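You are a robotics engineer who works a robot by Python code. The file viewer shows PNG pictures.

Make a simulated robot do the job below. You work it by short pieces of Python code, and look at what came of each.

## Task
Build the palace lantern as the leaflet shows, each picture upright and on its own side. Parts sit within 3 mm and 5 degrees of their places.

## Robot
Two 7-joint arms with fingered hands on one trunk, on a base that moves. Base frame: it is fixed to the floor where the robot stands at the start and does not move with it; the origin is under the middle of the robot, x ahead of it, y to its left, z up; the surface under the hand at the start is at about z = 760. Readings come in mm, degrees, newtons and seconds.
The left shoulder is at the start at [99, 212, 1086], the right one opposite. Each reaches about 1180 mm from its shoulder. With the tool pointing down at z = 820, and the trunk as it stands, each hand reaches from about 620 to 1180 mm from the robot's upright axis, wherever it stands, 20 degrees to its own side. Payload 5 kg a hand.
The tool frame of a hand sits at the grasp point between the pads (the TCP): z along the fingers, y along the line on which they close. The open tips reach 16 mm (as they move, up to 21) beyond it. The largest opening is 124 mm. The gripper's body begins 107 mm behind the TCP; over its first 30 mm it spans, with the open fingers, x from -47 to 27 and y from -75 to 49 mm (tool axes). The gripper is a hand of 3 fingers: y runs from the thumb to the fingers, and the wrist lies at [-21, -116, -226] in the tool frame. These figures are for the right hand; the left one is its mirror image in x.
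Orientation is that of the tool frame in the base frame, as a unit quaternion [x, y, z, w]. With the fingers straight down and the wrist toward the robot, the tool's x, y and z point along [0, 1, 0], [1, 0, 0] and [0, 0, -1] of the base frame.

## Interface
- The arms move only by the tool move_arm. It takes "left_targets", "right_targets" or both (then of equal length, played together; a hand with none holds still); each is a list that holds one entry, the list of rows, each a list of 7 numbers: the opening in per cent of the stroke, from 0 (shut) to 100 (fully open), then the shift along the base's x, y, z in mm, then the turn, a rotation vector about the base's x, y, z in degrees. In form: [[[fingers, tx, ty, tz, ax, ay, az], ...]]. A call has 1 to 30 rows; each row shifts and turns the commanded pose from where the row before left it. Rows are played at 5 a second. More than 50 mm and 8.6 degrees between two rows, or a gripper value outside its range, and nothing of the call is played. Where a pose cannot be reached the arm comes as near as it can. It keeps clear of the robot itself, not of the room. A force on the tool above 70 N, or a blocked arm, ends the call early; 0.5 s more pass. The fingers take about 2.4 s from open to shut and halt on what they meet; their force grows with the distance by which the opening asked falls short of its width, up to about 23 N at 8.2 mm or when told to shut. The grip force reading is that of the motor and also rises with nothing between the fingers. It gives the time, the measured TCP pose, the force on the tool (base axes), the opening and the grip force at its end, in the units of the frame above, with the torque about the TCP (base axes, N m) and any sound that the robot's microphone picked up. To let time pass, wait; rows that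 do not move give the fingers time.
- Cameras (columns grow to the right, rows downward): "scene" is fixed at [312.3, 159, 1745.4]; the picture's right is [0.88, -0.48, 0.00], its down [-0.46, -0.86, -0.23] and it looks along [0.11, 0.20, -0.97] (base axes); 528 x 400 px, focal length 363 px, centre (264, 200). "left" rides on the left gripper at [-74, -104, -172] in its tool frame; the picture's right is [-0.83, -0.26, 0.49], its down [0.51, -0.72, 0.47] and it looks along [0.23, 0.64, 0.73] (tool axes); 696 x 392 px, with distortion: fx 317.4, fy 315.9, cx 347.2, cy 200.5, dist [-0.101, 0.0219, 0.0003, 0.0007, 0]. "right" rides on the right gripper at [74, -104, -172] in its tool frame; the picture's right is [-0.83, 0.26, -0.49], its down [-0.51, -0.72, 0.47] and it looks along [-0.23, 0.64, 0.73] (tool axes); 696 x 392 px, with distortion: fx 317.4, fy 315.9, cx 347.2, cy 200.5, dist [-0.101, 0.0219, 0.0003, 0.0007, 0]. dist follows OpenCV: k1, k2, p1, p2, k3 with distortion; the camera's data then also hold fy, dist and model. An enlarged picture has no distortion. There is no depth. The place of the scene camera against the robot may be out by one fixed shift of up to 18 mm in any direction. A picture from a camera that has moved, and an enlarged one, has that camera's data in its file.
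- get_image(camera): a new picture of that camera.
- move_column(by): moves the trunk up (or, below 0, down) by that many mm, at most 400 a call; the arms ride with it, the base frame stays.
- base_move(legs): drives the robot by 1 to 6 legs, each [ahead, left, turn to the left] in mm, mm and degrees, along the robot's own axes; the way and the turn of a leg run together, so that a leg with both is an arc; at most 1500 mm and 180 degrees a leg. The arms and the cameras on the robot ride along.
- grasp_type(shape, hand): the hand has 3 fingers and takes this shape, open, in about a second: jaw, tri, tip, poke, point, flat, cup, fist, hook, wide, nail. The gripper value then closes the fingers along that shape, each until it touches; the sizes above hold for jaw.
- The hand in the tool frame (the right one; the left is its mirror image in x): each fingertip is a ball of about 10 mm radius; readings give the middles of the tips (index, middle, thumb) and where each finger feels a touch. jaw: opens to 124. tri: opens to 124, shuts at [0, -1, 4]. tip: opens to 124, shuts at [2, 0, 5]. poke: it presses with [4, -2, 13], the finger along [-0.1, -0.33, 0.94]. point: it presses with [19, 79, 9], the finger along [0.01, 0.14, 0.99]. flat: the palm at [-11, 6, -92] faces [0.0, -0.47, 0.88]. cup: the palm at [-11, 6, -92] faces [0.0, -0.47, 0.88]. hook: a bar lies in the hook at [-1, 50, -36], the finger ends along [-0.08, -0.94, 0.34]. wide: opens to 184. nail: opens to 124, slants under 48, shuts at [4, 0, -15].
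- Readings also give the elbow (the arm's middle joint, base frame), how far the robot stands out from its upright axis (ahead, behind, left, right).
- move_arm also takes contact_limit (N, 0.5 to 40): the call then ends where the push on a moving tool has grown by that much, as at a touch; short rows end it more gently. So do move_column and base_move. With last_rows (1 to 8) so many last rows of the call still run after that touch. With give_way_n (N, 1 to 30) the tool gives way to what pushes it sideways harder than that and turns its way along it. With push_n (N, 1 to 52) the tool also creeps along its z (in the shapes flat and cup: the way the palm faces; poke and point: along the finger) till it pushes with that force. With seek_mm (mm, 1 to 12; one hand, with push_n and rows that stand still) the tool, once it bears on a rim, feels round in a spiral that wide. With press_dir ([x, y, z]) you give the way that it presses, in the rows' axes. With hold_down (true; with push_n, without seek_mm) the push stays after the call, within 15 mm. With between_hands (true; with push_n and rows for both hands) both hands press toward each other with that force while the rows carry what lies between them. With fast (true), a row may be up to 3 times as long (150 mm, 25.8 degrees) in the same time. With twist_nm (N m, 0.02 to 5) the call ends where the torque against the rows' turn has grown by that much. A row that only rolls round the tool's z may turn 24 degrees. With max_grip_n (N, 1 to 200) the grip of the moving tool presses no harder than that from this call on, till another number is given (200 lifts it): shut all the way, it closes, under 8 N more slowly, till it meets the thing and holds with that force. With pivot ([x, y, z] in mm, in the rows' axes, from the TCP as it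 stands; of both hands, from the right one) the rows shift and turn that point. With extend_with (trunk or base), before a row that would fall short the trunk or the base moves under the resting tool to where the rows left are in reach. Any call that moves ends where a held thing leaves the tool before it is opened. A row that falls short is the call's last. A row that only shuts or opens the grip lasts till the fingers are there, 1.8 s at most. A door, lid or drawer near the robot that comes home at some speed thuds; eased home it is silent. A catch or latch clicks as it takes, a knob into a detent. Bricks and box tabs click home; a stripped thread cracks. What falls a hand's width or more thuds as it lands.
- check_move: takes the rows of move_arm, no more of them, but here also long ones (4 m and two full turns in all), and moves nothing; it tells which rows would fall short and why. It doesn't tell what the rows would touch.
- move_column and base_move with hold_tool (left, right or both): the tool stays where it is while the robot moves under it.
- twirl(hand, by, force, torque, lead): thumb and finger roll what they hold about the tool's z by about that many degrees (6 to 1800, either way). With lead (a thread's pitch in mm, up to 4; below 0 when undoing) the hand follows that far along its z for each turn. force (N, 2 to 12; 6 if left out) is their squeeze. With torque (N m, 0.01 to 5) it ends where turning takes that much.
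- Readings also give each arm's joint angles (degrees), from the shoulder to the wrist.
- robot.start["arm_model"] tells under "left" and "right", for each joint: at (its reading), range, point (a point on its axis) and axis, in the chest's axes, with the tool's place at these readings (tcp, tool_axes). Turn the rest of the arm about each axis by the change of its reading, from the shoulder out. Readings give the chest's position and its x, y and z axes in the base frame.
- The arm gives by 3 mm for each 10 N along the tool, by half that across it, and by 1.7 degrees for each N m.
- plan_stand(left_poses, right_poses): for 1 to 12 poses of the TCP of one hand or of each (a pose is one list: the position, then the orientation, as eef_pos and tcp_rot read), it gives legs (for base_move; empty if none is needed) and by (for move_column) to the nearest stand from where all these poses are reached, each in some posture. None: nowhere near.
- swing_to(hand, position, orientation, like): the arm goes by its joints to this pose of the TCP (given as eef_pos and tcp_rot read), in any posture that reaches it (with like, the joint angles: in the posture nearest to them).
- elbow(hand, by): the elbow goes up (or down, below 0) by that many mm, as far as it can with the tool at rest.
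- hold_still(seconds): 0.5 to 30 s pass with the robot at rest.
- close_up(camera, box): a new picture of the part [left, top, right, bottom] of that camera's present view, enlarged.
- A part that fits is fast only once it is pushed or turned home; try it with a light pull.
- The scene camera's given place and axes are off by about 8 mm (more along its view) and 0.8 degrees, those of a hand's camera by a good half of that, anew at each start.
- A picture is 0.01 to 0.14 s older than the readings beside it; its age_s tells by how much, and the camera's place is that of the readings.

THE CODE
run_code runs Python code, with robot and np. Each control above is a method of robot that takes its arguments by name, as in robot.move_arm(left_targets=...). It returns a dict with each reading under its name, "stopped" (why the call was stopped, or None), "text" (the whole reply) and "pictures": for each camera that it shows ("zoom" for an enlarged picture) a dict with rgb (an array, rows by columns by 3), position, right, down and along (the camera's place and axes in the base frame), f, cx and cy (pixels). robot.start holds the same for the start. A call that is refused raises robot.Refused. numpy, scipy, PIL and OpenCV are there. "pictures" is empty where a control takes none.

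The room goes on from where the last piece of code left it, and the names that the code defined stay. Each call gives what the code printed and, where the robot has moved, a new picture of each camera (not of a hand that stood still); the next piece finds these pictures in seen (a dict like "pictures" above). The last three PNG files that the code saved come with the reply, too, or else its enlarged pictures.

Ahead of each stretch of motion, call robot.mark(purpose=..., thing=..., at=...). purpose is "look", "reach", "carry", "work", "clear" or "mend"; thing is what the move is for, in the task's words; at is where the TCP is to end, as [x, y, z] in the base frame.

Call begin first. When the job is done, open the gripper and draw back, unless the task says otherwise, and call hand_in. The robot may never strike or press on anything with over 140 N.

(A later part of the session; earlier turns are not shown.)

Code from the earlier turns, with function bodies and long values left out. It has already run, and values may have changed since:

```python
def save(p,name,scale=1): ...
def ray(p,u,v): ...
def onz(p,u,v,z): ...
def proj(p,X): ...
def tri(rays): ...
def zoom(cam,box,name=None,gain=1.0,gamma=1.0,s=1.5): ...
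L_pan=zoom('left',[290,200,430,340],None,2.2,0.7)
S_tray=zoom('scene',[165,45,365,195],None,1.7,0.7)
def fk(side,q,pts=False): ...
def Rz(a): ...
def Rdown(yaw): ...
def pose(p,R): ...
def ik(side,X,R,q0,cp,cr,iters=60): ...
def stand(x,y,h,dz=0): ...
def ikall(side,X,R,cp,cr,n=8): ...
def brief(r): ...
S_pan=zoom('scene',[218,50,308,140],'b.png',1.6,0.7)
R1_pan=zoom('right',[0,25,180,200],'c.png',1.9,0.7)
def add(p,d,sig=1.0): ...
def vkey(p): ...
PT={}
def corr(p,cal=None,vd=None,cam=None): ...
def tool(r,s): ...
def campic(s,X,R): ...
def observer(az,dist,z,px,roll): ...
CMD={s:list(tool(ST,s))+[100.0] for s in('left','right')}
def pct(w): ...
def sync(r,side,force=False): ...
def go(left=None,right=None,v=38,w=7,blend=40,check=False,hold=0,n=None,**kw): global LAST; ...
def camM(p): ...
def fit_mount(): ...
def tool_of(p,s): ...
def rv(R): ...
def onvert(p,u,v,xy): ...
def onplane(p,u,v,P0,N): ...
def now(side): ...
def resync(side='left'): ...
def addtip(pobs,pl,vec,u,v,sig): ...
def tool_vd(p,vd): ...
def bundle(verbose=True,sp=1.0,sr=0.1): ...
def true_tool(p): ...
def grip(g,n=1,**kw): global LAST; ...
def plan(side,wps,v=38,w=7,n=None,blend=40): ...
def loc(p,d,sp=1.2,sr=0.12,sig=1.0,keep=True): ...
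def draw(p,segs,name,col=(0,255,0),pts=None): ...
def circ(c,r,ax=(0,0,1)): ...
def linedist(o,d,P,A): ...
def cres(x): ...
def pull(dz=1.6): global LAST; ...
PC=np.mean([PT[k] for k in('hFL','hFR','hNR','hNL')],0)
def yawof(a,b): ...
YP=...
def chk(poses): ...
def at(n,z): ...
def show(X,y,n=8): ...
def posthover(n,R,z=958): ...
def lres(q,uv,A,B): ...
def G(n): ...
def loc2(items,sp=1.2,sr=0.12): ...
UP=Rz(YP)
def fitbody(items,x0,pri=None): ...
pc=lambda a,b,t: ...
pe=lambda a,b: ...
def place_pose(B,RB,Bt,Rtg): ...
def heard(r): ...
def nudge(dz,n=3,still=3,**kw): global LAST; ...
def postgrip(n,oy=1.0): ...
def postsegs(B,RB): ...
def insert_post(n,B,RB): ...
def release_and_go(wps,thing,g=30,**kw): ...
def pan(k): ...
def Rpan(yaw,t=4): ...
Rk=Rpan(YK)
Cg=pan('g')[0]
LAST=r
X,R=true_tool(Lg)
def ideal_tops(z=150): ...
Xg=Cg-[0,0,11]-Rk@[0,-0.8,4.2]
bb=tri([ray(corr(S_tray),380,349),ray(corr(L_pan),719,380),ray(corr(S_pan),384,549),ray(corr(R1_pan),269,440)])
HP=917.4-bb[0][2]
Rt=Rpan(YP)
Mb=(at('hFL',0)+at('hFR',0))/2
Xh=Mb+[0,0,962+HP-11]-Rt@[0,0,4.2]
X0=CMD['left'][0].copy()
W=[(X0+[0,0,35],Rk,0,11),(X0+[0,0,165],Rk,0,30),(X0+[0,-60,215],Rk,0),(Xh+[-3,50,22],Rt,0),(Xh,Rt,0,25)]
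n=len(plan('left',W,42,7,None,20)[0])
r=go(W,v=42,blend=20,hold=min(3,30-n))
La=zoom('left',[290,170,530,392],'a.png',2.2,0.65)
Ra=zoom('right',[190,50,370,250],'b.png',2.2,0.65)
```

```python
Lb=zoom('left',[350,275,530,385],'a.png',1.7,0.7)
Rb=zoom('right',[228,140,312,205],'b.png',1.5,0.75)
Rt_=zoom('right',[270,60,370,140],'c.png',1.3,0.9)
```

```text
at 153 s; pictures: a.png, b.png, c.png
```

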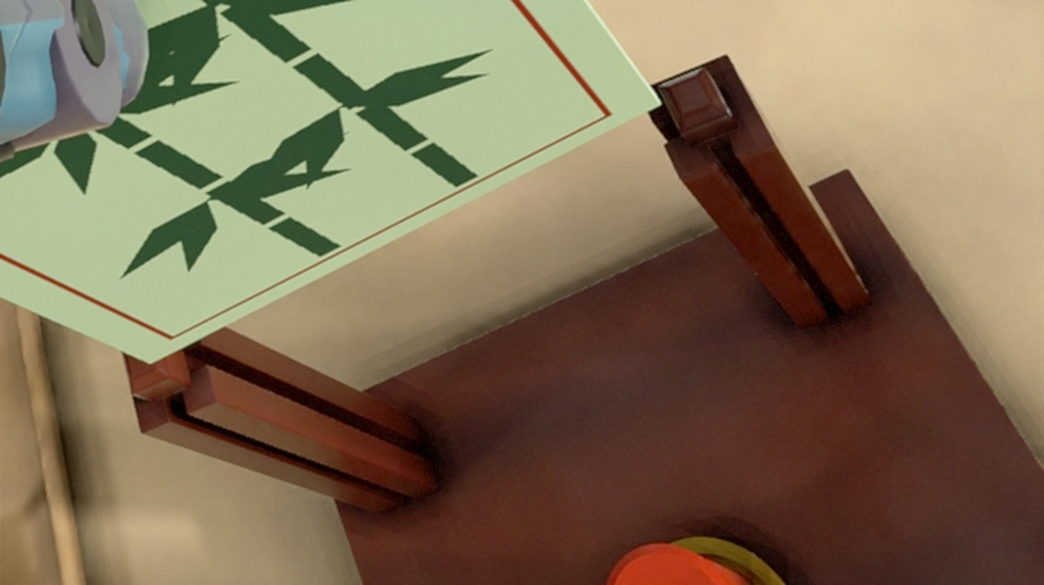

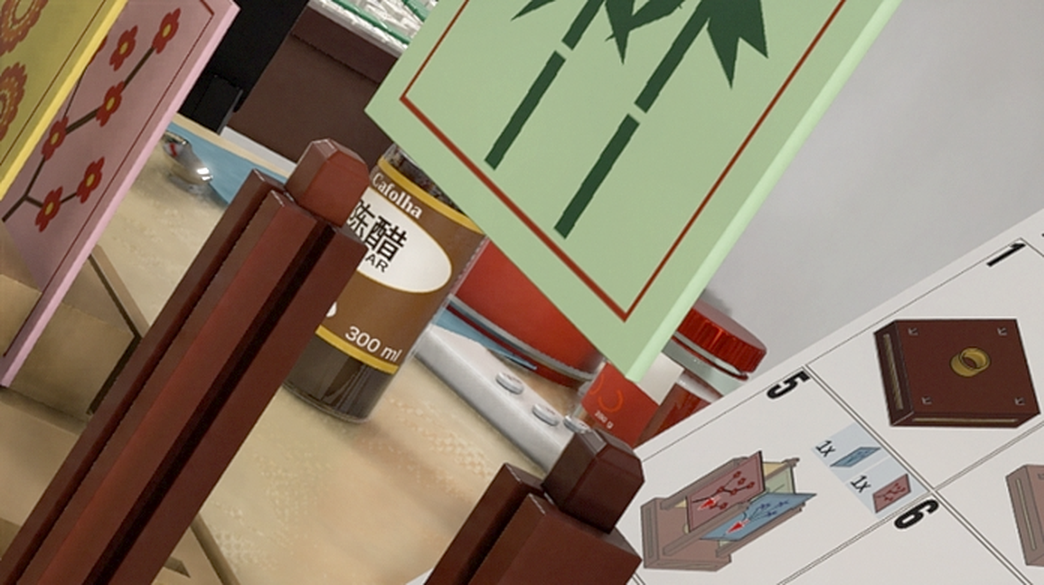

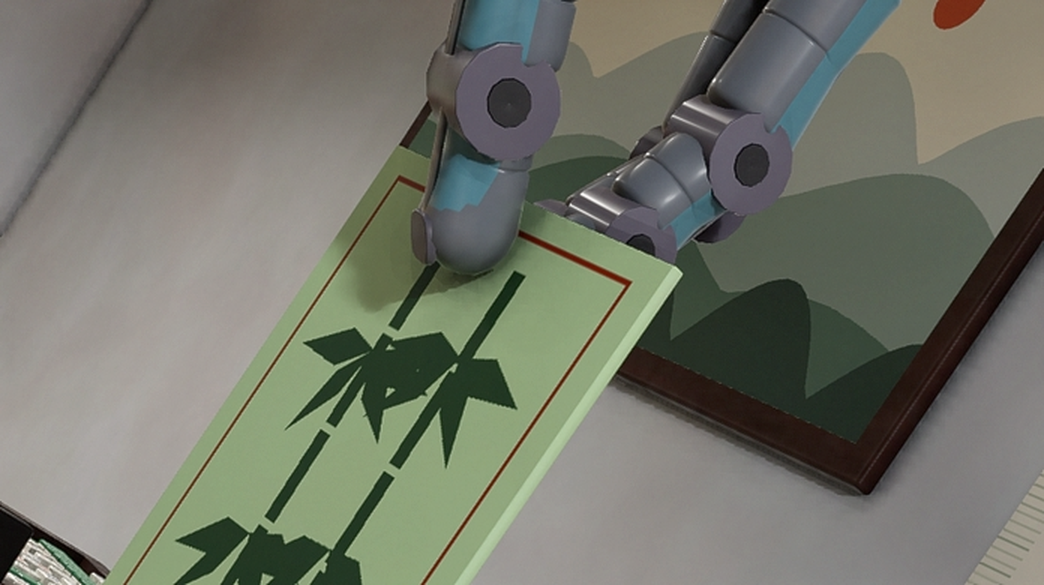

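```python
def PP(n,a_,b_,z=150,h=9.75): return at('h'+n,PC[2]+0.3)+UP@[a_*h,b_*h,z]
loc2([(Lb,PP('FR',1,-1),(727,55)),(Lb,PP('FR',-1,1),(665,146)),(Lb,PP('FL',-1,1),(140,433)),(Lb,'cFR',(849,169)),(Lb,PP('FR',0,0,162),(692,94)),(Lb,('cFL','cFR'),(364,390)),(Lb,('cFL','cNL'),(361,583)),(Lb,('cFR','cNR'),(1040,467)),(La,'holdFR',(217,392))][:-1])
loc2([(Rb,PP('FL',-1,1),(254,168)),(Rb,PP('FR',-1,1),(503,463)),(Rb,PP('FL',1,-1),(366,245)),(Rb,PP('FR',1,-1),(641,562)),(Ra,PP('NR',1,-1),(296,336)),(Ra,PP('NL',1,-1),(240,239)),(Ra,'cNL',(19,434))])
# panel: params w,h,t,iy,iz
def pf(sy,top,sx=-1): return lambda e:[sx*e[2],sy*e[0],top*e[1]]
def pr_(sy,top,sx=-1): return lambda e:[sx*e[2],sy*(e[0]-e[3]),(e[1]-e[4]) if top else e[4]]
B,RB,ex=fitbody([(Lb,pf(-1,0),(656,108)),(Lb,pf(1,0),(151,363)),(Lb,pr_(-1,0),(609,114)),(Lb,pr_(1,0),(171,338)),(La,pf(-1,1),(527,125)),(La,pr_(-1,1),(508,156)),
 (Rb,pf(1,0),(364,110)),(Rb,pf(-1,0),(627,377)),(Rb,pf(-1,0,1),(640,385)),(Rb,pr_(1,0),(401,99)),(Rb,pr_(-1,0),(624,320)),
 (Rt_,pf(1,1),(399,146)),(Rt_,pf(-1,1),(673,266)),(Rt_,pf(-1,1,1),(683,271)),(Rt_,pr_(1,1),(399,177)),(Rt_,pr_(-1,1),(630,283))],np.r_[Mb[:2],962,0,0,0,59,150,1.5,8,8])
print(Mb,UP.T@(B-Mb))
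print('groove',[UP.T@(onz(corr(Lb),u,v,942.6)-at('hFR',942.6)) for u,v in [(706,150),(729,141)]])
```

```text
loc left [-0.3, 0.13, -2.36, 0.08, 0.02, 0.06] res [-3.8, -5.2, 20.6, 31.9, 0.3, -0.9, -1.5, 0.2, 0.1, 0.5, 0.4, -0.2, -0.1]
loc right [1.35, 1.0, -0.19, -0.07, -0.02, -0.01] res [-3.2, -1.0, -1.4, 0.1, 2.1, 3.2, 1.2, -1.6, 0.6, 2.1, 0.7, 1.7, -0.4, -2.3]
fit [556.33, 85.43, 965.27, 0.18, 0.87, 1.33, 58.47, 148.51, 1.87, 8.58, 6.72] 
 sd [0.13, 0.13, 0.11, 0.06, 0.07, 0.1, 0.16, 0.2, 0.13, 0.18, 0.14] 
 res [1.9, -5.5, 0.1, -3.1, 0.0, -2.2, 0.1, -2.7, -0.2, -4.3, -1.1, -4.9, -0.1, 0.6, -5.2, -1.2, -1.1, -0.2, -1.0, -1.1, -1.1, -0.3, -1.1, -2.2, -1.5, -0.4, -0.2, 5.7, -0.4, -1.1, -1.1, 0.2]
[558.   86.3   0. ] [ -1.9  -0.5 965.3]
groove [array([-6.6,  3.5,  0. ]), array([-6.9, -1.3, -0. ])]
at 153 s; pictures: none, as the robot has not moved
```

```python
loc2([(Lb,PP('FR',1,-1),(727,55)),(Lb,PP('FL',-1,1),(140,433)),(Lb,'cFR',(849,169)),(Lb,PP('FR',0,0,162),(692,94)),(Lb,('cFL','cFR'),(364,390)),(Lb,('cFL','cNL'),(361,583)),(Lb,('cFR','cNR'),(1040,467))])
def fitpanel(items,x0,pri=None): return fitbody(items,x0,pri)
IT=[(Lb,pf(-1,0),(656,108)),(Lb,pf(1,0),(151,363)),(Lb,pr_(-1,0),(609,114)),(Lb,pr_(1,0),(171,338)),(La,pf(-1,1),(527,125)),(La,pr_(-1,1),(508,156)),
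 (Rb,pf(1,0),(364,110)),(Rb,pf(-1,0),(627,377)),(Rb,pf(-1,0,1),(640,385)),(Rb,pr_(1,0),(401,99)),(Rb,pr_(-1,0),(624,320)),
 (Rt_,pf(1,1),(399,146)),(Rt_,pf(-1,1),(673,266)),(Rt_,pf(-1,1,1),(683,271)),(Rt_,pr_(1,1),(399,177)),(Rt_,pr_(-1,1),(630,283))]
B,RB,ex=fitbody(IT,np.r_[Mb[:2],962,0,0,0,59,150,1.5,8,8])
def pansegs(B,RB,w=58.5,h=149,t=1.6): return [[B+RB@[sx*t,y,z] for y,z in((w,0),(-w,0),(-w,h),(w,h),(w,0))] for sx in(-1,1)]
draw(Lb,ideal_tops()+pansegs(B,RB),'a.png',pts=[PT['cFR']]); draw(Rb,ideal_tops()+pansegs(B,RB),'b.png')
print(true_tool(Lb)[0],CMD['left'][0])
```

```text
loc left [0.36, 0.41, -2.3, 0.04, 0.07, 0.12] res [-2.3, -4.1, 0.7, -0.2, -0.8, 0.8, 1.5, 1.8, 0.4, -0.2, -0.1]
fit [556.41, 85.63, 965.24, 0.17, 0.86, 1.38, 58.43, 148.6, 1.84, 8.58, 6.73] 
 sd [0.12, 0.12, 0.11, 0.06, 0.07, 0.1, 0.15, 0.19, 0.13, 0.18, 0.14] 
 res [1.8, -4.6, 0.1, -2.4, -0.1, -1.3, 0.1, -2.0, -0.1, -3.4, -1.0, -4.1, -0.1, 0.8, -4.8, -1.1, -1.0, -0.3, -0.9, -0.9, -0.7, -0.3, -1.1, -2.2, -1.3, -0.4, -0.2, 5.5, -0.4, -1.1, -1.0, 0.3]
[ 557.7   85.7 1104.3] [ 557.8   86.3 1105.5]
at 153 s; pictures: a.png, b.png
```

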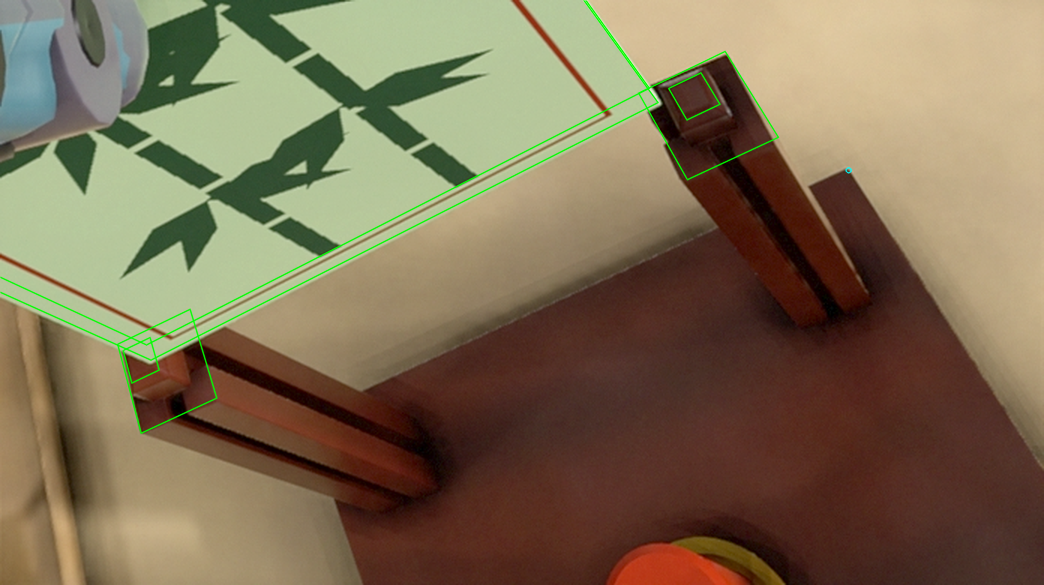

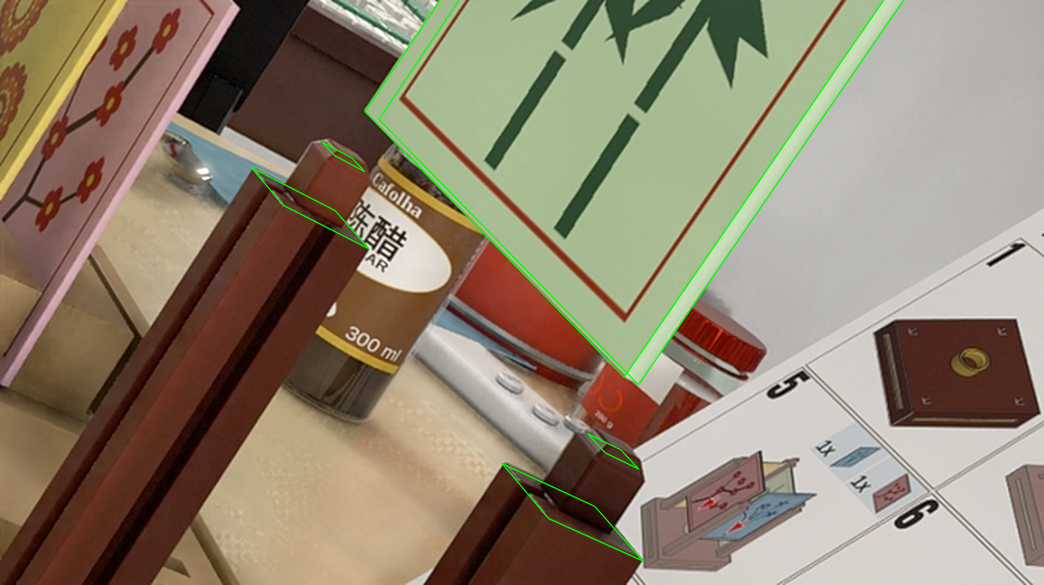

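```python
Xn,Rn=place_pose(B,RB,np.r_[Mb[:2],946],UP); print(Xn,rv(Rn))
robot.mark(purpose='carry',thing='green panel',at=list(Xn-[0,0,153]))
r=go([(Xn+[0,0,12],Rn,0,3),(Xn,Rn,0,4)],v=3,blend=1,hold=2)
Lb=zoom('left',[345,270,525,380],'a.png',2.0,0.65)
Rb=zoom('right',[228,145,312,210],'b.png',1.7,0.7)
```

```text
[ 557.3   86.8 1086.3] [0.38, -4.86, 12.61]
stopped: None t 155.1
left [556.1, 85.0, 1084.0] rv [0.0, -4.71, 12.42] F [-0.3, 0.4, 0.3] T [0.02, 0.0, 0.01] w 0.3 g 12.2
right [547.2, -241.4, 984.4] rv [25.05, -37.98, 69.14] F [-0.5, -0.5, 0.0] T [0.01, -0.01, -0.03] w 123.8 g 0.1
 err left [-1.2 -1.8 -2.3] q [92.0, 37.4, -55.1, 105.1, 41.7, -89.7, 52.9] tips [[-8.3, 8.8, 5.1], [15.8, 9.4, 3.8], [-0.1, -8.9, 2.8]]
['left_mean force: [-0.13, -0.14, 0.16]', 'left_touch: [[-8.5, 2.8, 4.0], [16.5, 1.8, 4.3], [-0.2, -1.1, 3.6]]', "left joints allow a turn about the tool's z of: [210.0, -120.0]"]
at 155 s; pictures: scene, left, a.png, b.png
```

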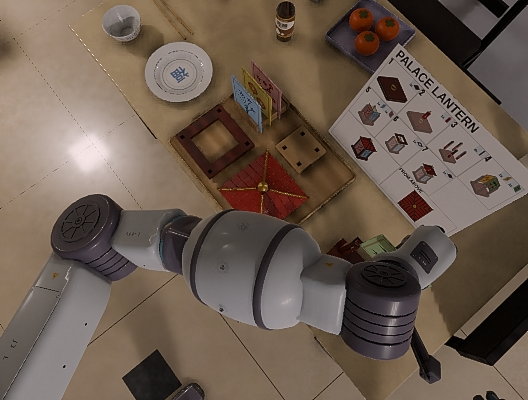

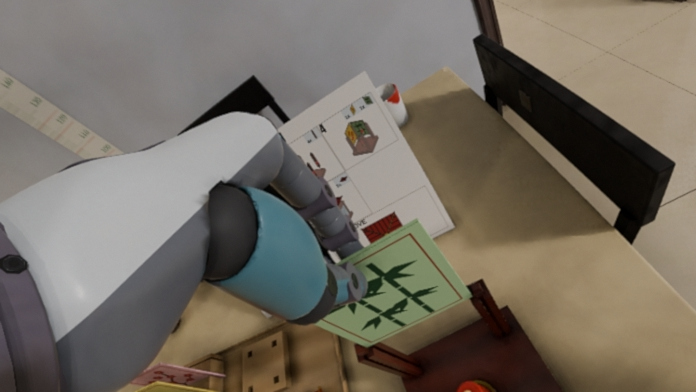

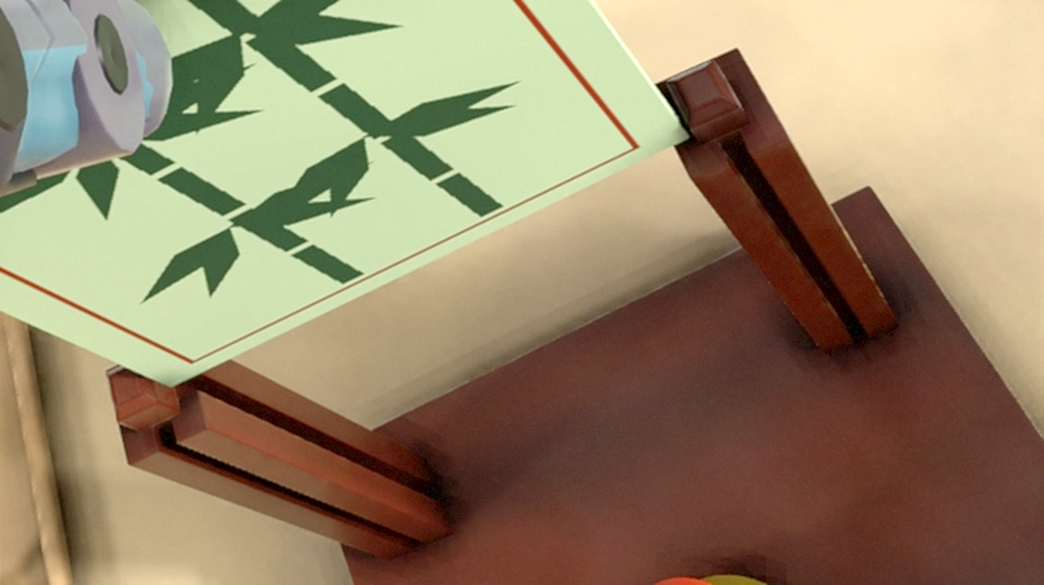

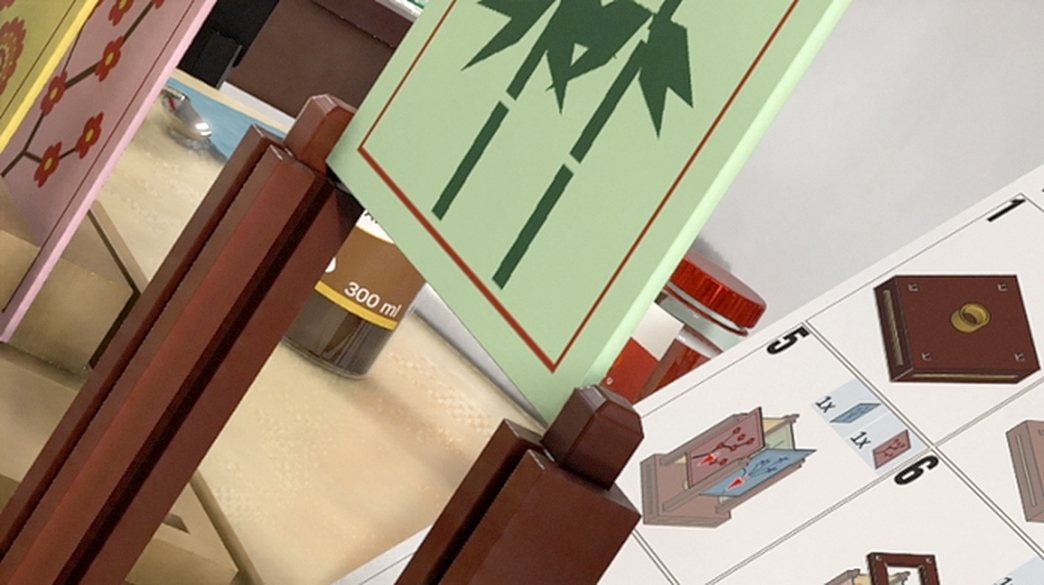

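```python
La=zoom('left',[290,170,530,392],'a.png',2.0,0.7)
Rt_=zoom('right',[260,65,360,145],'c.png',1.3,0.9)
Lz=zoom('left',[440,265,510,330],'b.png',2.6,0.6)
```

```text
at 155 s; pictures: a.png, c.png, b.png
```

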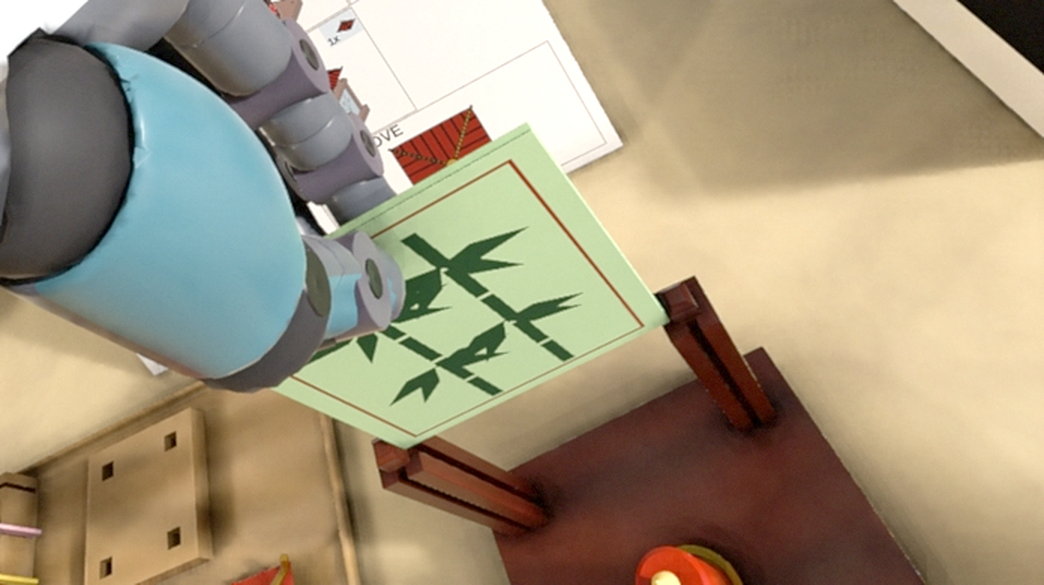

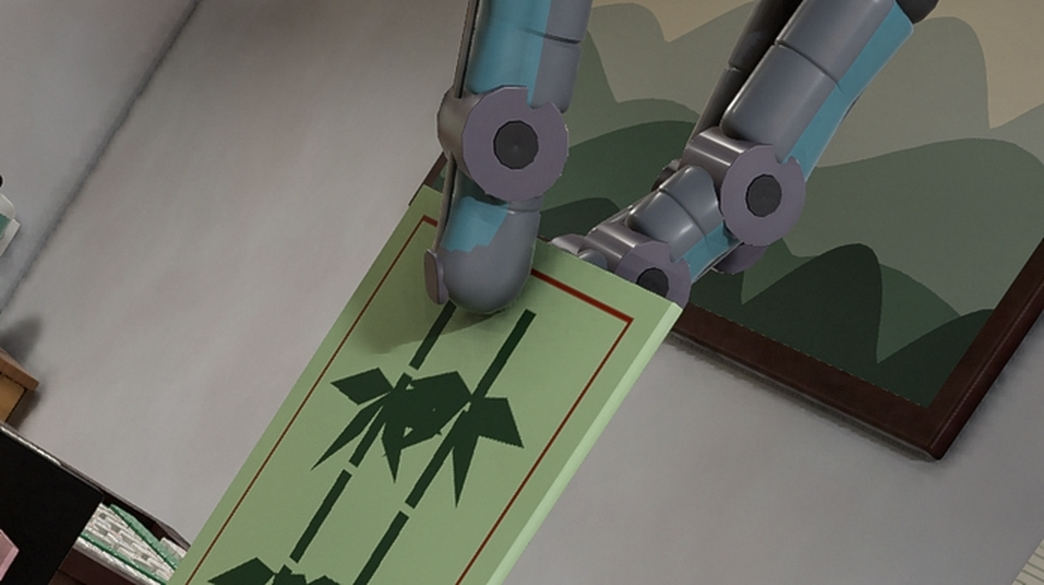

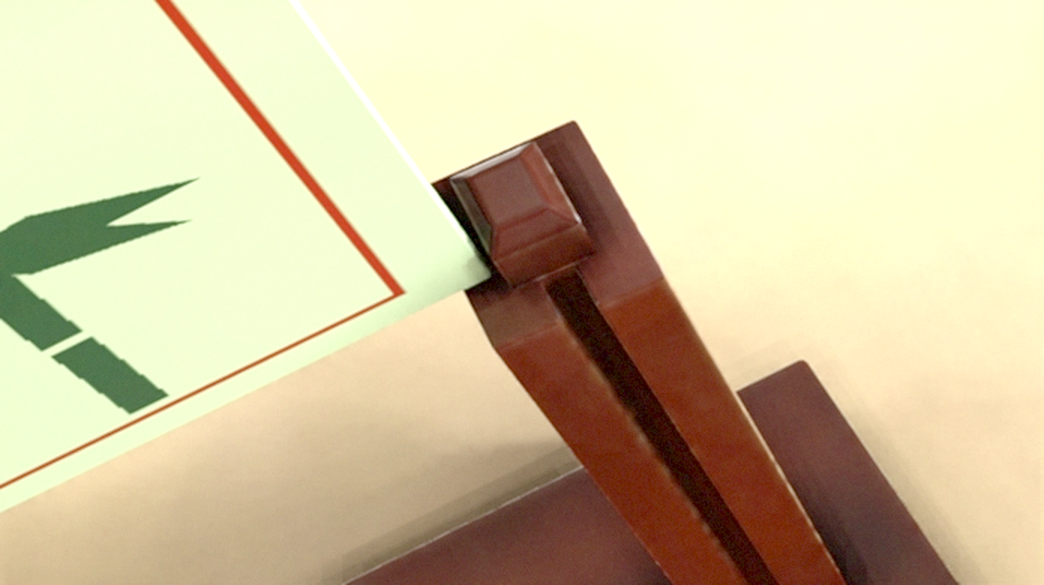

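```python
loc2([(Lz,PP('FR',1,-1),(576,121)),(Lz,PP('FR',-1,-1),(663,278)),(Lz,PP('FR',-1,1),(500,351)),(Lb,PP('FL',-1,1),(129,465)),(Lb,PP('FL',1,1),(107,370)),(Lb,'cFR',(869,186)),(Lb,('cFL','cFR'),(372,428)),(Lb,('cFL','cNL'),(353,583)),(Lb,('cFR','cNR'),(1040,435))])
loc2([(Rb,PP('FL',-1,1),(255,124)),(Rb,PP('FR',-1,1),(505,418)),(Rb,PP('FR',1,-1),(641,517)),(Rb,'kTR',(0,0))][:3])
PE=[58.6,149,1.6,8.6,6.7]; PRP=[9,9,9,9,9,9,.2,.3,.1,.2,.2]
IT=[(Lz,pf(-1,0),(490,279)),(Lb,pf(1,0),(173,387)),(Lz,pr_(-1,0),(402,293)),(Lb,pr_(1,0),(193,362)),(La,pf(-1,1),(530,131)),(La,pr_(-1,1),(510,161)),
 (Rb,pf(1,0),(327,162)),(Rb,pr_(1,0),(361,148)),(Rb,pr_(-1,0),(552,371)),
 (Rt_,pf(1,1),(423,185)),(Rt_,pf(-1,1),(673,303)),(Rt_,pf(-1,1,1),(683,308)),(Rt_,pr_(1,1),(424,217)),(Rt_,pr_(-1,1),(631,320))]
B,RB,ex=fitbody(IT,np.r_[Mb[:2],946,0,0,0,PE],PRP)
print(UP.T@(B-Mb),[UP.T@(B+RB@[0,y,0]-Mb) for y in(58.6,-58.6)])
print('groove',[UP.T@(onz(corr(Lz),u,v,942.6)-at('hFR',942.6)) for u,v in [(563,324),(603,305),(544,279),(578,268)]])
```

```text
loc left [2.8, -2.42, 0.73, 0.09, 0.17, 0.36] res [-9.8, -0.6, 1.7, -6.7, 1.8, 1.5, 0.6, -1.3, -1.6, 1.3, -0.7, 1.4, 1.1, -1.2, 3.4]
loc right [0.5, -1.34, 0.09, -0.09, -0.08, 0.05] res [-0.7, -0.1, -1.1, 1.1, 2.7, -0.9]
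fit [557.51, 86.63, 945.52, -0.04, -0.43, -1.19, 58.85, 149.09, 1.53, 8.7, 6.84] 
 sd [0.12, 0.1, 0.13, 0.06, 0.06, 0.07, 0.1, 0.18, 0.09, 0.11, 0.11] 
 res [-0.4, -0.3, -0.0, -0.6, 0.6, 1.2, 0.3, 0.5, -0.1, 1.3, -0.7, 1.0, 0.1, -0.2, -0.5, 0.8, 3.5, -0.5, 1.4, -0.9, -0.5, -0.7, -0.4, 2.8, -0.0, -0.6, 1.1, 0.7, -0.1, 0.0, -0.1, -0.0, -0.0, -0.1, 1.3, 0.3, -0.7, 0.5, 0.7]
[ -0.4   0.4 945.5] [array([  0.8,  59. , 945.5]), array([ -1.7, -58.2, 945.6])]
groove [array([-9.9,  2.5,  0. ]), array([-10. ,  -2.3,   0. ]), array([-4.8,  1.7,  0. ]), array([-5.3, -2.1,  0. ])]
at 155 s; pictures: none, as the robot has not moved
```

```python
Xn,Rn=place_pose(B,RB,np.r_[Mb[:2],945.5],UP); print(Xn,rv(Rn))
r=go([(Xn,Rn,0,1.5),(Xn+[0,0,-14],Rn,0,2.5)],v=2,w=0.7,blend=0.5,hold=2,contact_limit=3)
Lb=zoom('left',[345,270,525,380],'a.png',2.0,0.65)
Rb=zoom('right',[228,145,312,210],'b.png',1.7,0.7)
```

```text
[ 558.8   86.7 1086.3] [0.41, -4.43, 13.8]
stopped: None t 157.7
left [559.6, 86.2, 1072.4] rv [0.24, -4.31, 13.41] F [0.6, -0.6, 0.5] T [-0.02, 0.02, -0.03] w 0.3 g 11.9
right [547.2, -241.3, 984.3] rv [25.05, -37.98, 69.14] F [-0.3, 0.1, -0.1] T [0.02, -0.02, -0.02] w 123.8 g 0.1
 err left [ 0.8 -0.5  0.1] q [91.8, 37.2, -56.3, 104.4, 40.9, -89.4, 54.0] tips [[-8.3, 8.8, 5.1], [15.8, 9.4, 3.8], [-0.1, -8.9, 2.8]]
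['left_mean force: [-0.06, -0.26, -0.56]', 'left_touch: [[-8.2, 2.2, 3.5], [16.0, 2.1, 3.7], [-0.2, -1.1, 4.2]]', "left joints allow a turn about the tool's z of: [210.0, -120.0]"]
at 158 s; pictures: scene, left, a.png, b.png
```

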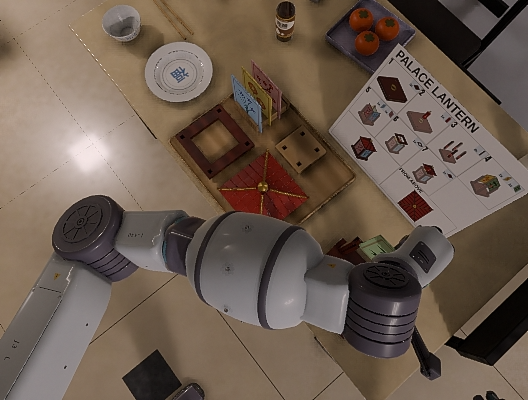

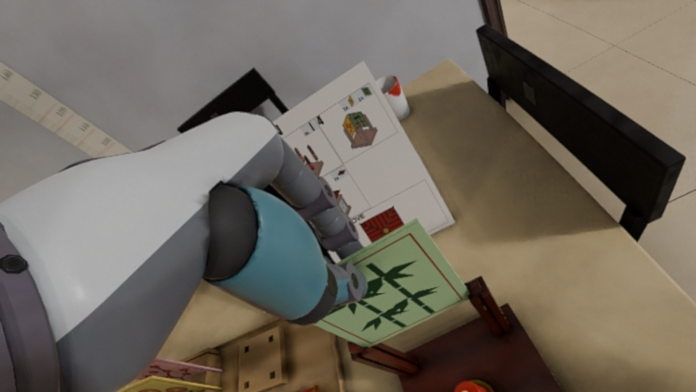

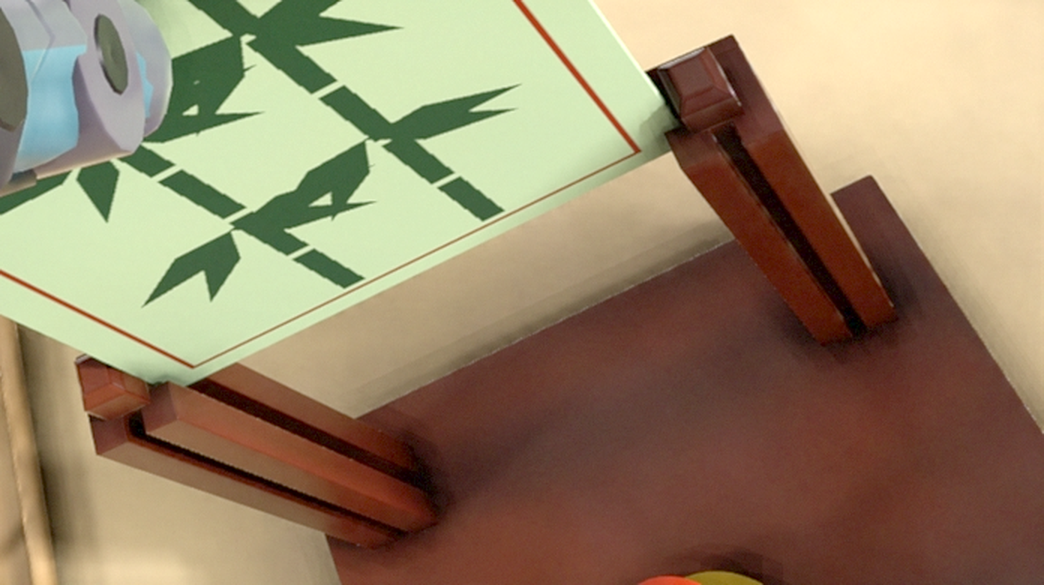

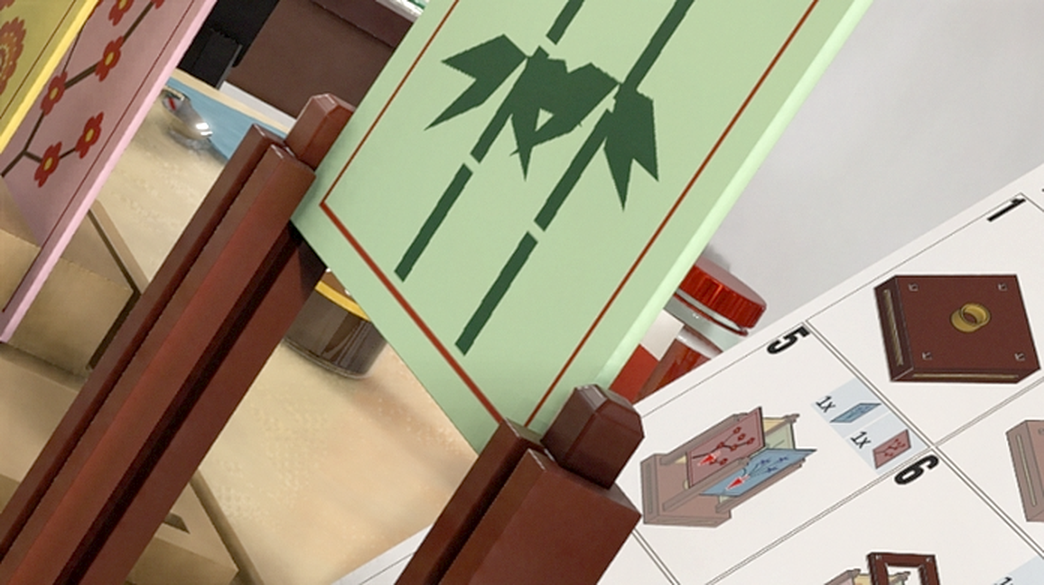

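```python
Xs=Xn+[0,0,PC[2]-945.5]
r=go([(Xs+[0,0,8],Rn,0,10),(Xs+[0,0,-3],Rn,0,3)],v=8,blend=2,hold=2,contact_limit=7)
La=zoom('left',[290,170,530,392],'a.png',2.2,0.65)
Ra=zoom('right',[160,135,320,300],'b.png',2.2,0.65)
```

```text
stopped: None t 164.5
left [557.3, 85.8, 933.0] rv [0.24, -4.31, 13.41] F [0.4, 0.2, 5.8] T [0.04, -0.01, -0.01] w 0.2 g 12.0
right [546.7, -241.5, 984.4] rv [25.05, -37.98, 69.14] F [-0.7, -0.1, -0.6] T [-0.01, 0.02, 0.0] w 123.8 g 0.0
 err left [-1.5 -0.9  2.9] q [81.9, 37.9, -60.3, 102.7, 32.2, -79.3, 56.8] tips [[-8.3, 8.8, 5.1], [15.6, 8.5, 4.8], [-0.1, -8.9, 2.8]]
['left_mean force: [0.06, 0.21, 4.83]', 'left_touch: [[-7.9, 1.7, 4.2], [15.6, 2.0, 4.1], [-0.7, -1.4, 4.5]]', "left joints allow a turn about the tool's z of: [210.0, -120.0]"]
at 165 s; pictures: scene, left, a.png, b.png
```

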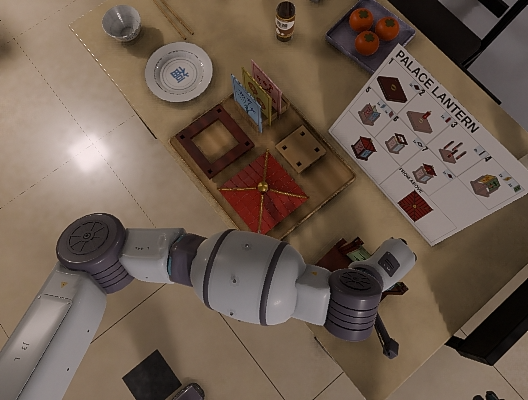

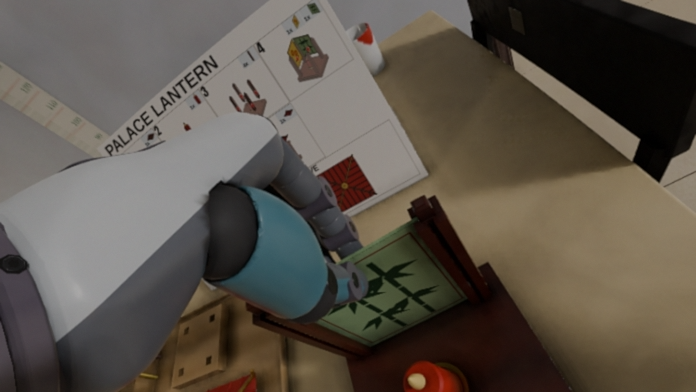

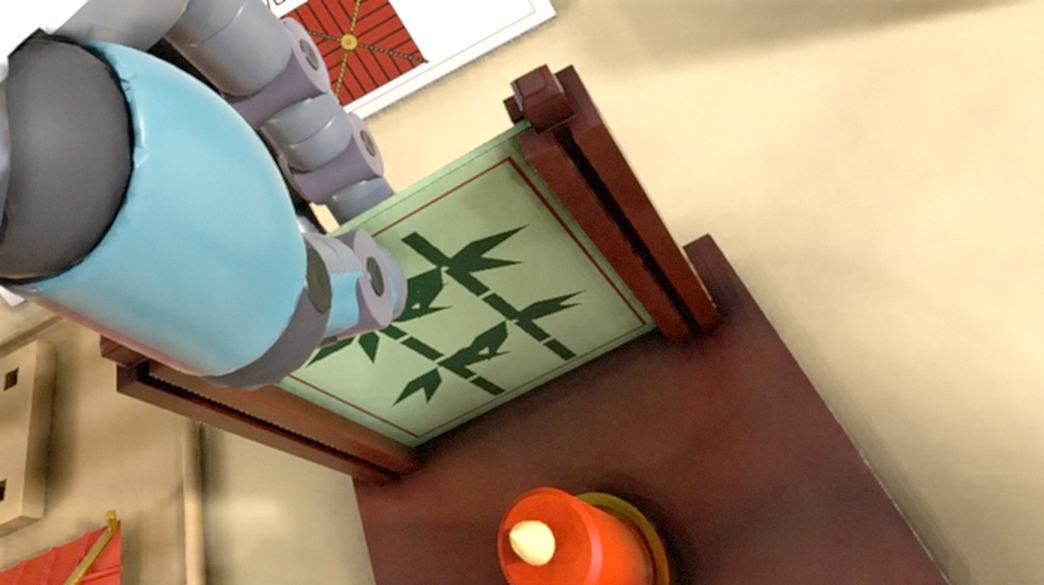

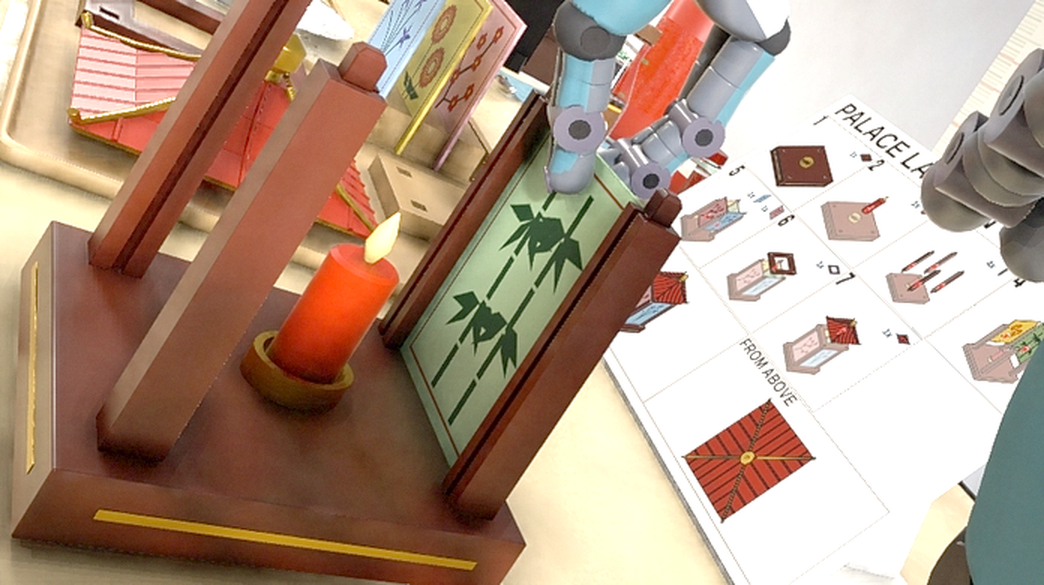

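```python
Sp=zoom('scene',[218,50,308,140],None,1.6,0.7)
draw(Sp,[[PT[k+'TL'],PT[k+'TR']] for k in 'byk'],'a.png')
```

```text
at 165 s; pictures: a.png
```

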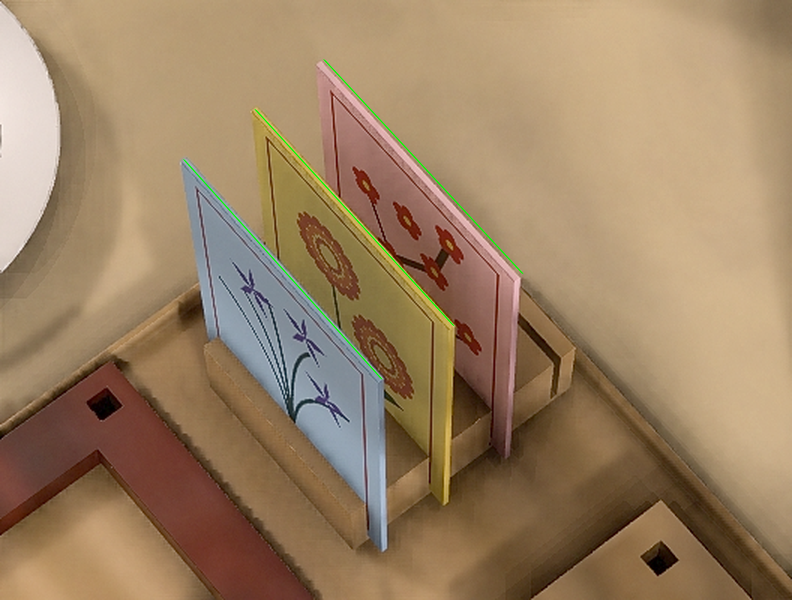

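```python
X0,Rn=CMD['left'][0].copy(),CMD['left'][1]
robot.mark(purpose='clear',thing='green panel',at=list(X0+[0,0,60]))
r=go([(X0+[0,0,2.5],Rn,0)],n=1)
r=grip(pct(18),1)
Cy=pan('y')[0]; Xg=Cy-[0,0,8.5]-Rk@[0,-0.6,4.2]
robot.mark(purpose='reach',thing='yellow panel',at=list(Xg))
r=go([(X0+[0,0,58],Rn,pct(18),20),(X0+[0,50,80],Rn,pct(18)),(Xg+[0,-40,85],Rk,pct(11)),(Xg+[0,0,35],Rk,pct(11),20)],v=42,blend=22,hold=2)
a=zoom('left',[200,200,520,392],'a.png',1.8,0.7)
b=zoom('right',[195,90,275,170],'b.png',1.8,0.7)
```

```text
stopped: None t 164.9
left [557.1, 85.8, 933.2] rv [0.24, -4.31, 13.41] F [0.0, -0.2, 2.4] T [-0.04, -0.01, 0.0] w 0.2 g 11.8
right [546.8, -241.4, 984.3] rv [25.05, -37.98, 69.14] F [-0.4, -0.3, 0.1] T [0.02, -0.02, 0.0] w 123.8 g 0.1
 err left [-1.7 -0.9  0.6] q [81.9, 37.9, -60.3, 102.8, 32.2, -79.3, 56.8] tips [[-8.3, 8.8, 5.1], [15.6, 8.5, 4.8], [-0.1, -8.9, 2.8]]
['left_touch: [[-8.3, 1.9, 3.8], [16.4, 1.5, 3.8], [-0.2, -1.5, 3.8]]', "left joints allow a turn about the tool's z of: [210.0, -120.0]"]
stopped: None t 166.3
left [557.0, 84.9, 931.6] rv [0.24, -4.31, 13.41] F [0.4, 0.0, 0.6] T [0.02, 0.0, 0.01] w 18.0 g 0.0
right [547.2, -241.4, 984.5] rv [25.05, -37.98, 69.14] F [-1.0, 0.9, -0.2] T [0.02, 0.0, -0.02] w 123.8 g 0.0
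['left_fingertips: [[-7.6, 19.2, 5.1], [16.3, 19.7, 5.4], [-0.5, -20.7, 2.7]]', 'right_fingertips: [[8.5, 71.4, 4.3], [-15.8, 72.4, 5.2], [-0.2, -71.9, 1.8]]']
stopped: None t 170.9
left [539.4, 609.4, 947.9] rv [0.08, -4.14, 10.96] F [0.3, -0.5, -0.1] T [0.01, -0.02, -0.02] w 13.0 g 0.1
right [547.1, -241.3, 984.4] rv [25.05, -37.98, 69.14] F [0.2, -0.8, 0.1] T [0.03, -0.02, 0.03] w 123.8 g 0.0
 err left [-1.4 -1.6 -0.2] q [85.0, 54.9, -47.2, 56.6, 71.7, -54.2, -7.8] tips [[-8.0, 16.1, 5.3], [15.8, 15.9, 4.8], [-0.3, -16.1, 3.2]]
['left_mean force: [0.01, 0.3, -0.13]', "left joints allow a turn about the tool's z of: [40.0, -120.0]"]
at 171 s; pictures: scene, left, a.png, b.png
```

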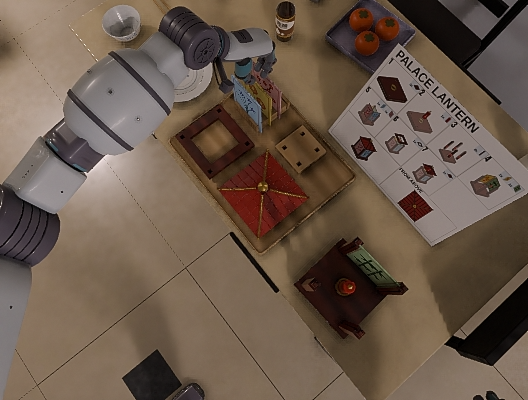

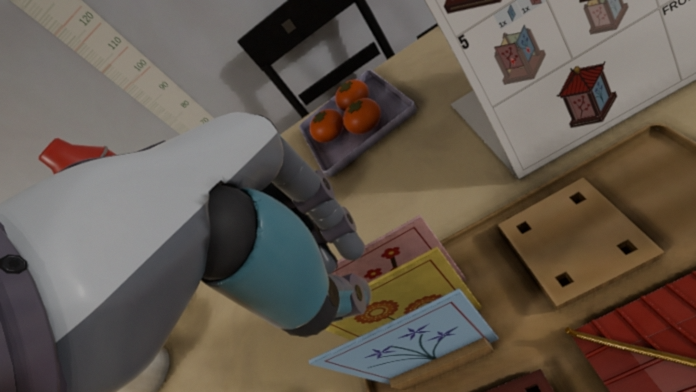

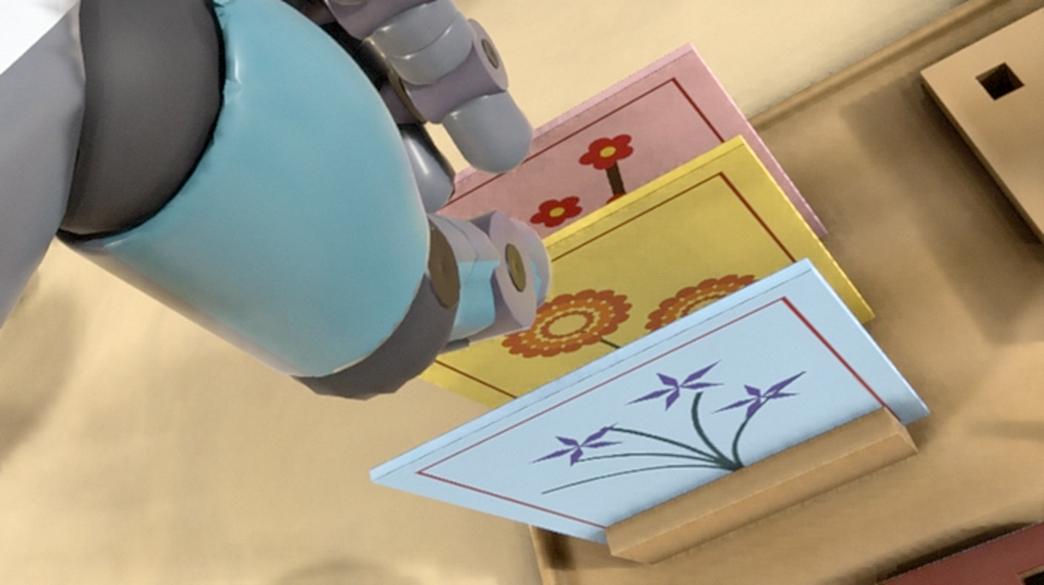

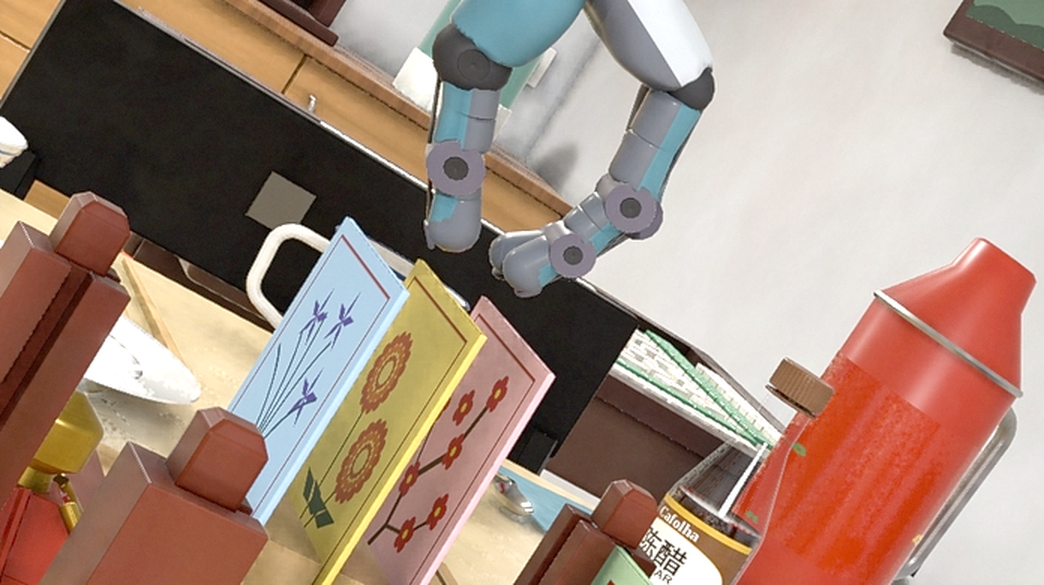

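```python
loc(a,dict(yTR=(741,138),bTR=(809,262),bTL=(371,476)),sig=1.5,keep=False)
X,R=true_tool(a); print(X,rv(R),CMD['left'][0])
assert np.linalg.norm(X-CMD['left'][0])<3
CMD['left'][0]=0.6*X+0.2*np.array(LAST['left_eef_pos'])+0.2*CMD['left'][0]
r=go([(Xg+[0,0,22],Rk,pct(11)),(Xg,Rk,pct(11))],v=9,blend=3)
r=grip(0,3,max_grip_n=12); print(r.get('left_mean force'))
a=zoom('left',[200,180,520,392],'a.png',1.8,0.7)
```

```text
loc left [0.71, -0.65, 1.28, -0.02, -0.05, 0.03] res [0.2, -1.5, -0.3, -0.1, 0.0, 1.1]
[542.1 610.8 947.6] [0.32, -4.07, 10.86] [540.8 611.  948.1]
stopped: None t 172.6
left [540.3, 611.1, 919.0] rv [0.57, -4.63, 10.96] F [-0.2, -1.3, 9.8] T [0.17, -0.26, 0.02] w 13.1 g 0.1
right [546.4, -242.0, 984.5] rv [25.05, -37.98, 69.14] F [0.5, 0.1, -1.1] T [-0.02, -0.01, -0.01] w 123.8 g 0.1
 err left [-0.5  0.1  5.9] q [82.6, 54.2, -46.6, 55.4, 71.8, -51.2, -8.9] tips [[-8.0, 16.1, 5.3], [15.8, 14.7, 4.7], [-0.3, -16.1, 3.2]]
['left_touch: [-, [16.2, 32.8, 3.4], -]', "left joints allow a turn about the tool's z of: [40.0, -110.0]"]
stopped: None t 174.0
left [540.6, 610.7, 919.3] rv [0.57, -4.79, 10.79] F [1.1, -1.3, 9.2] T [0.24, -0.23, -0.03] w 2.2 g 12.0
right [547.2, -244.0, 984.1] rv [25.04, -38.13, 69.01] F [0.2, 0.1, -0.3] T [0.01, -0.01, -0.02] w 123.8 g 0.1
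['left_fingertips: [[-8.8, 8.1, 3.9], [15.8, 8.9, 4.7], [1.0, -10.4, 3.3]]', 'left_touch: [[-8.4, 1.5, 3.9], [17.1, 27.9, 4.3], [-0.5, -2.8, 3.7]]', 'right_fingertips: [[8.5, 71.4, 4.3], [-15.8, 72.4, 5.2], [-0.2, -71.9, 1.8]]']
[0.27, 0.09, 8.88]
at 174 s; pictures: scene, left, a.png
```

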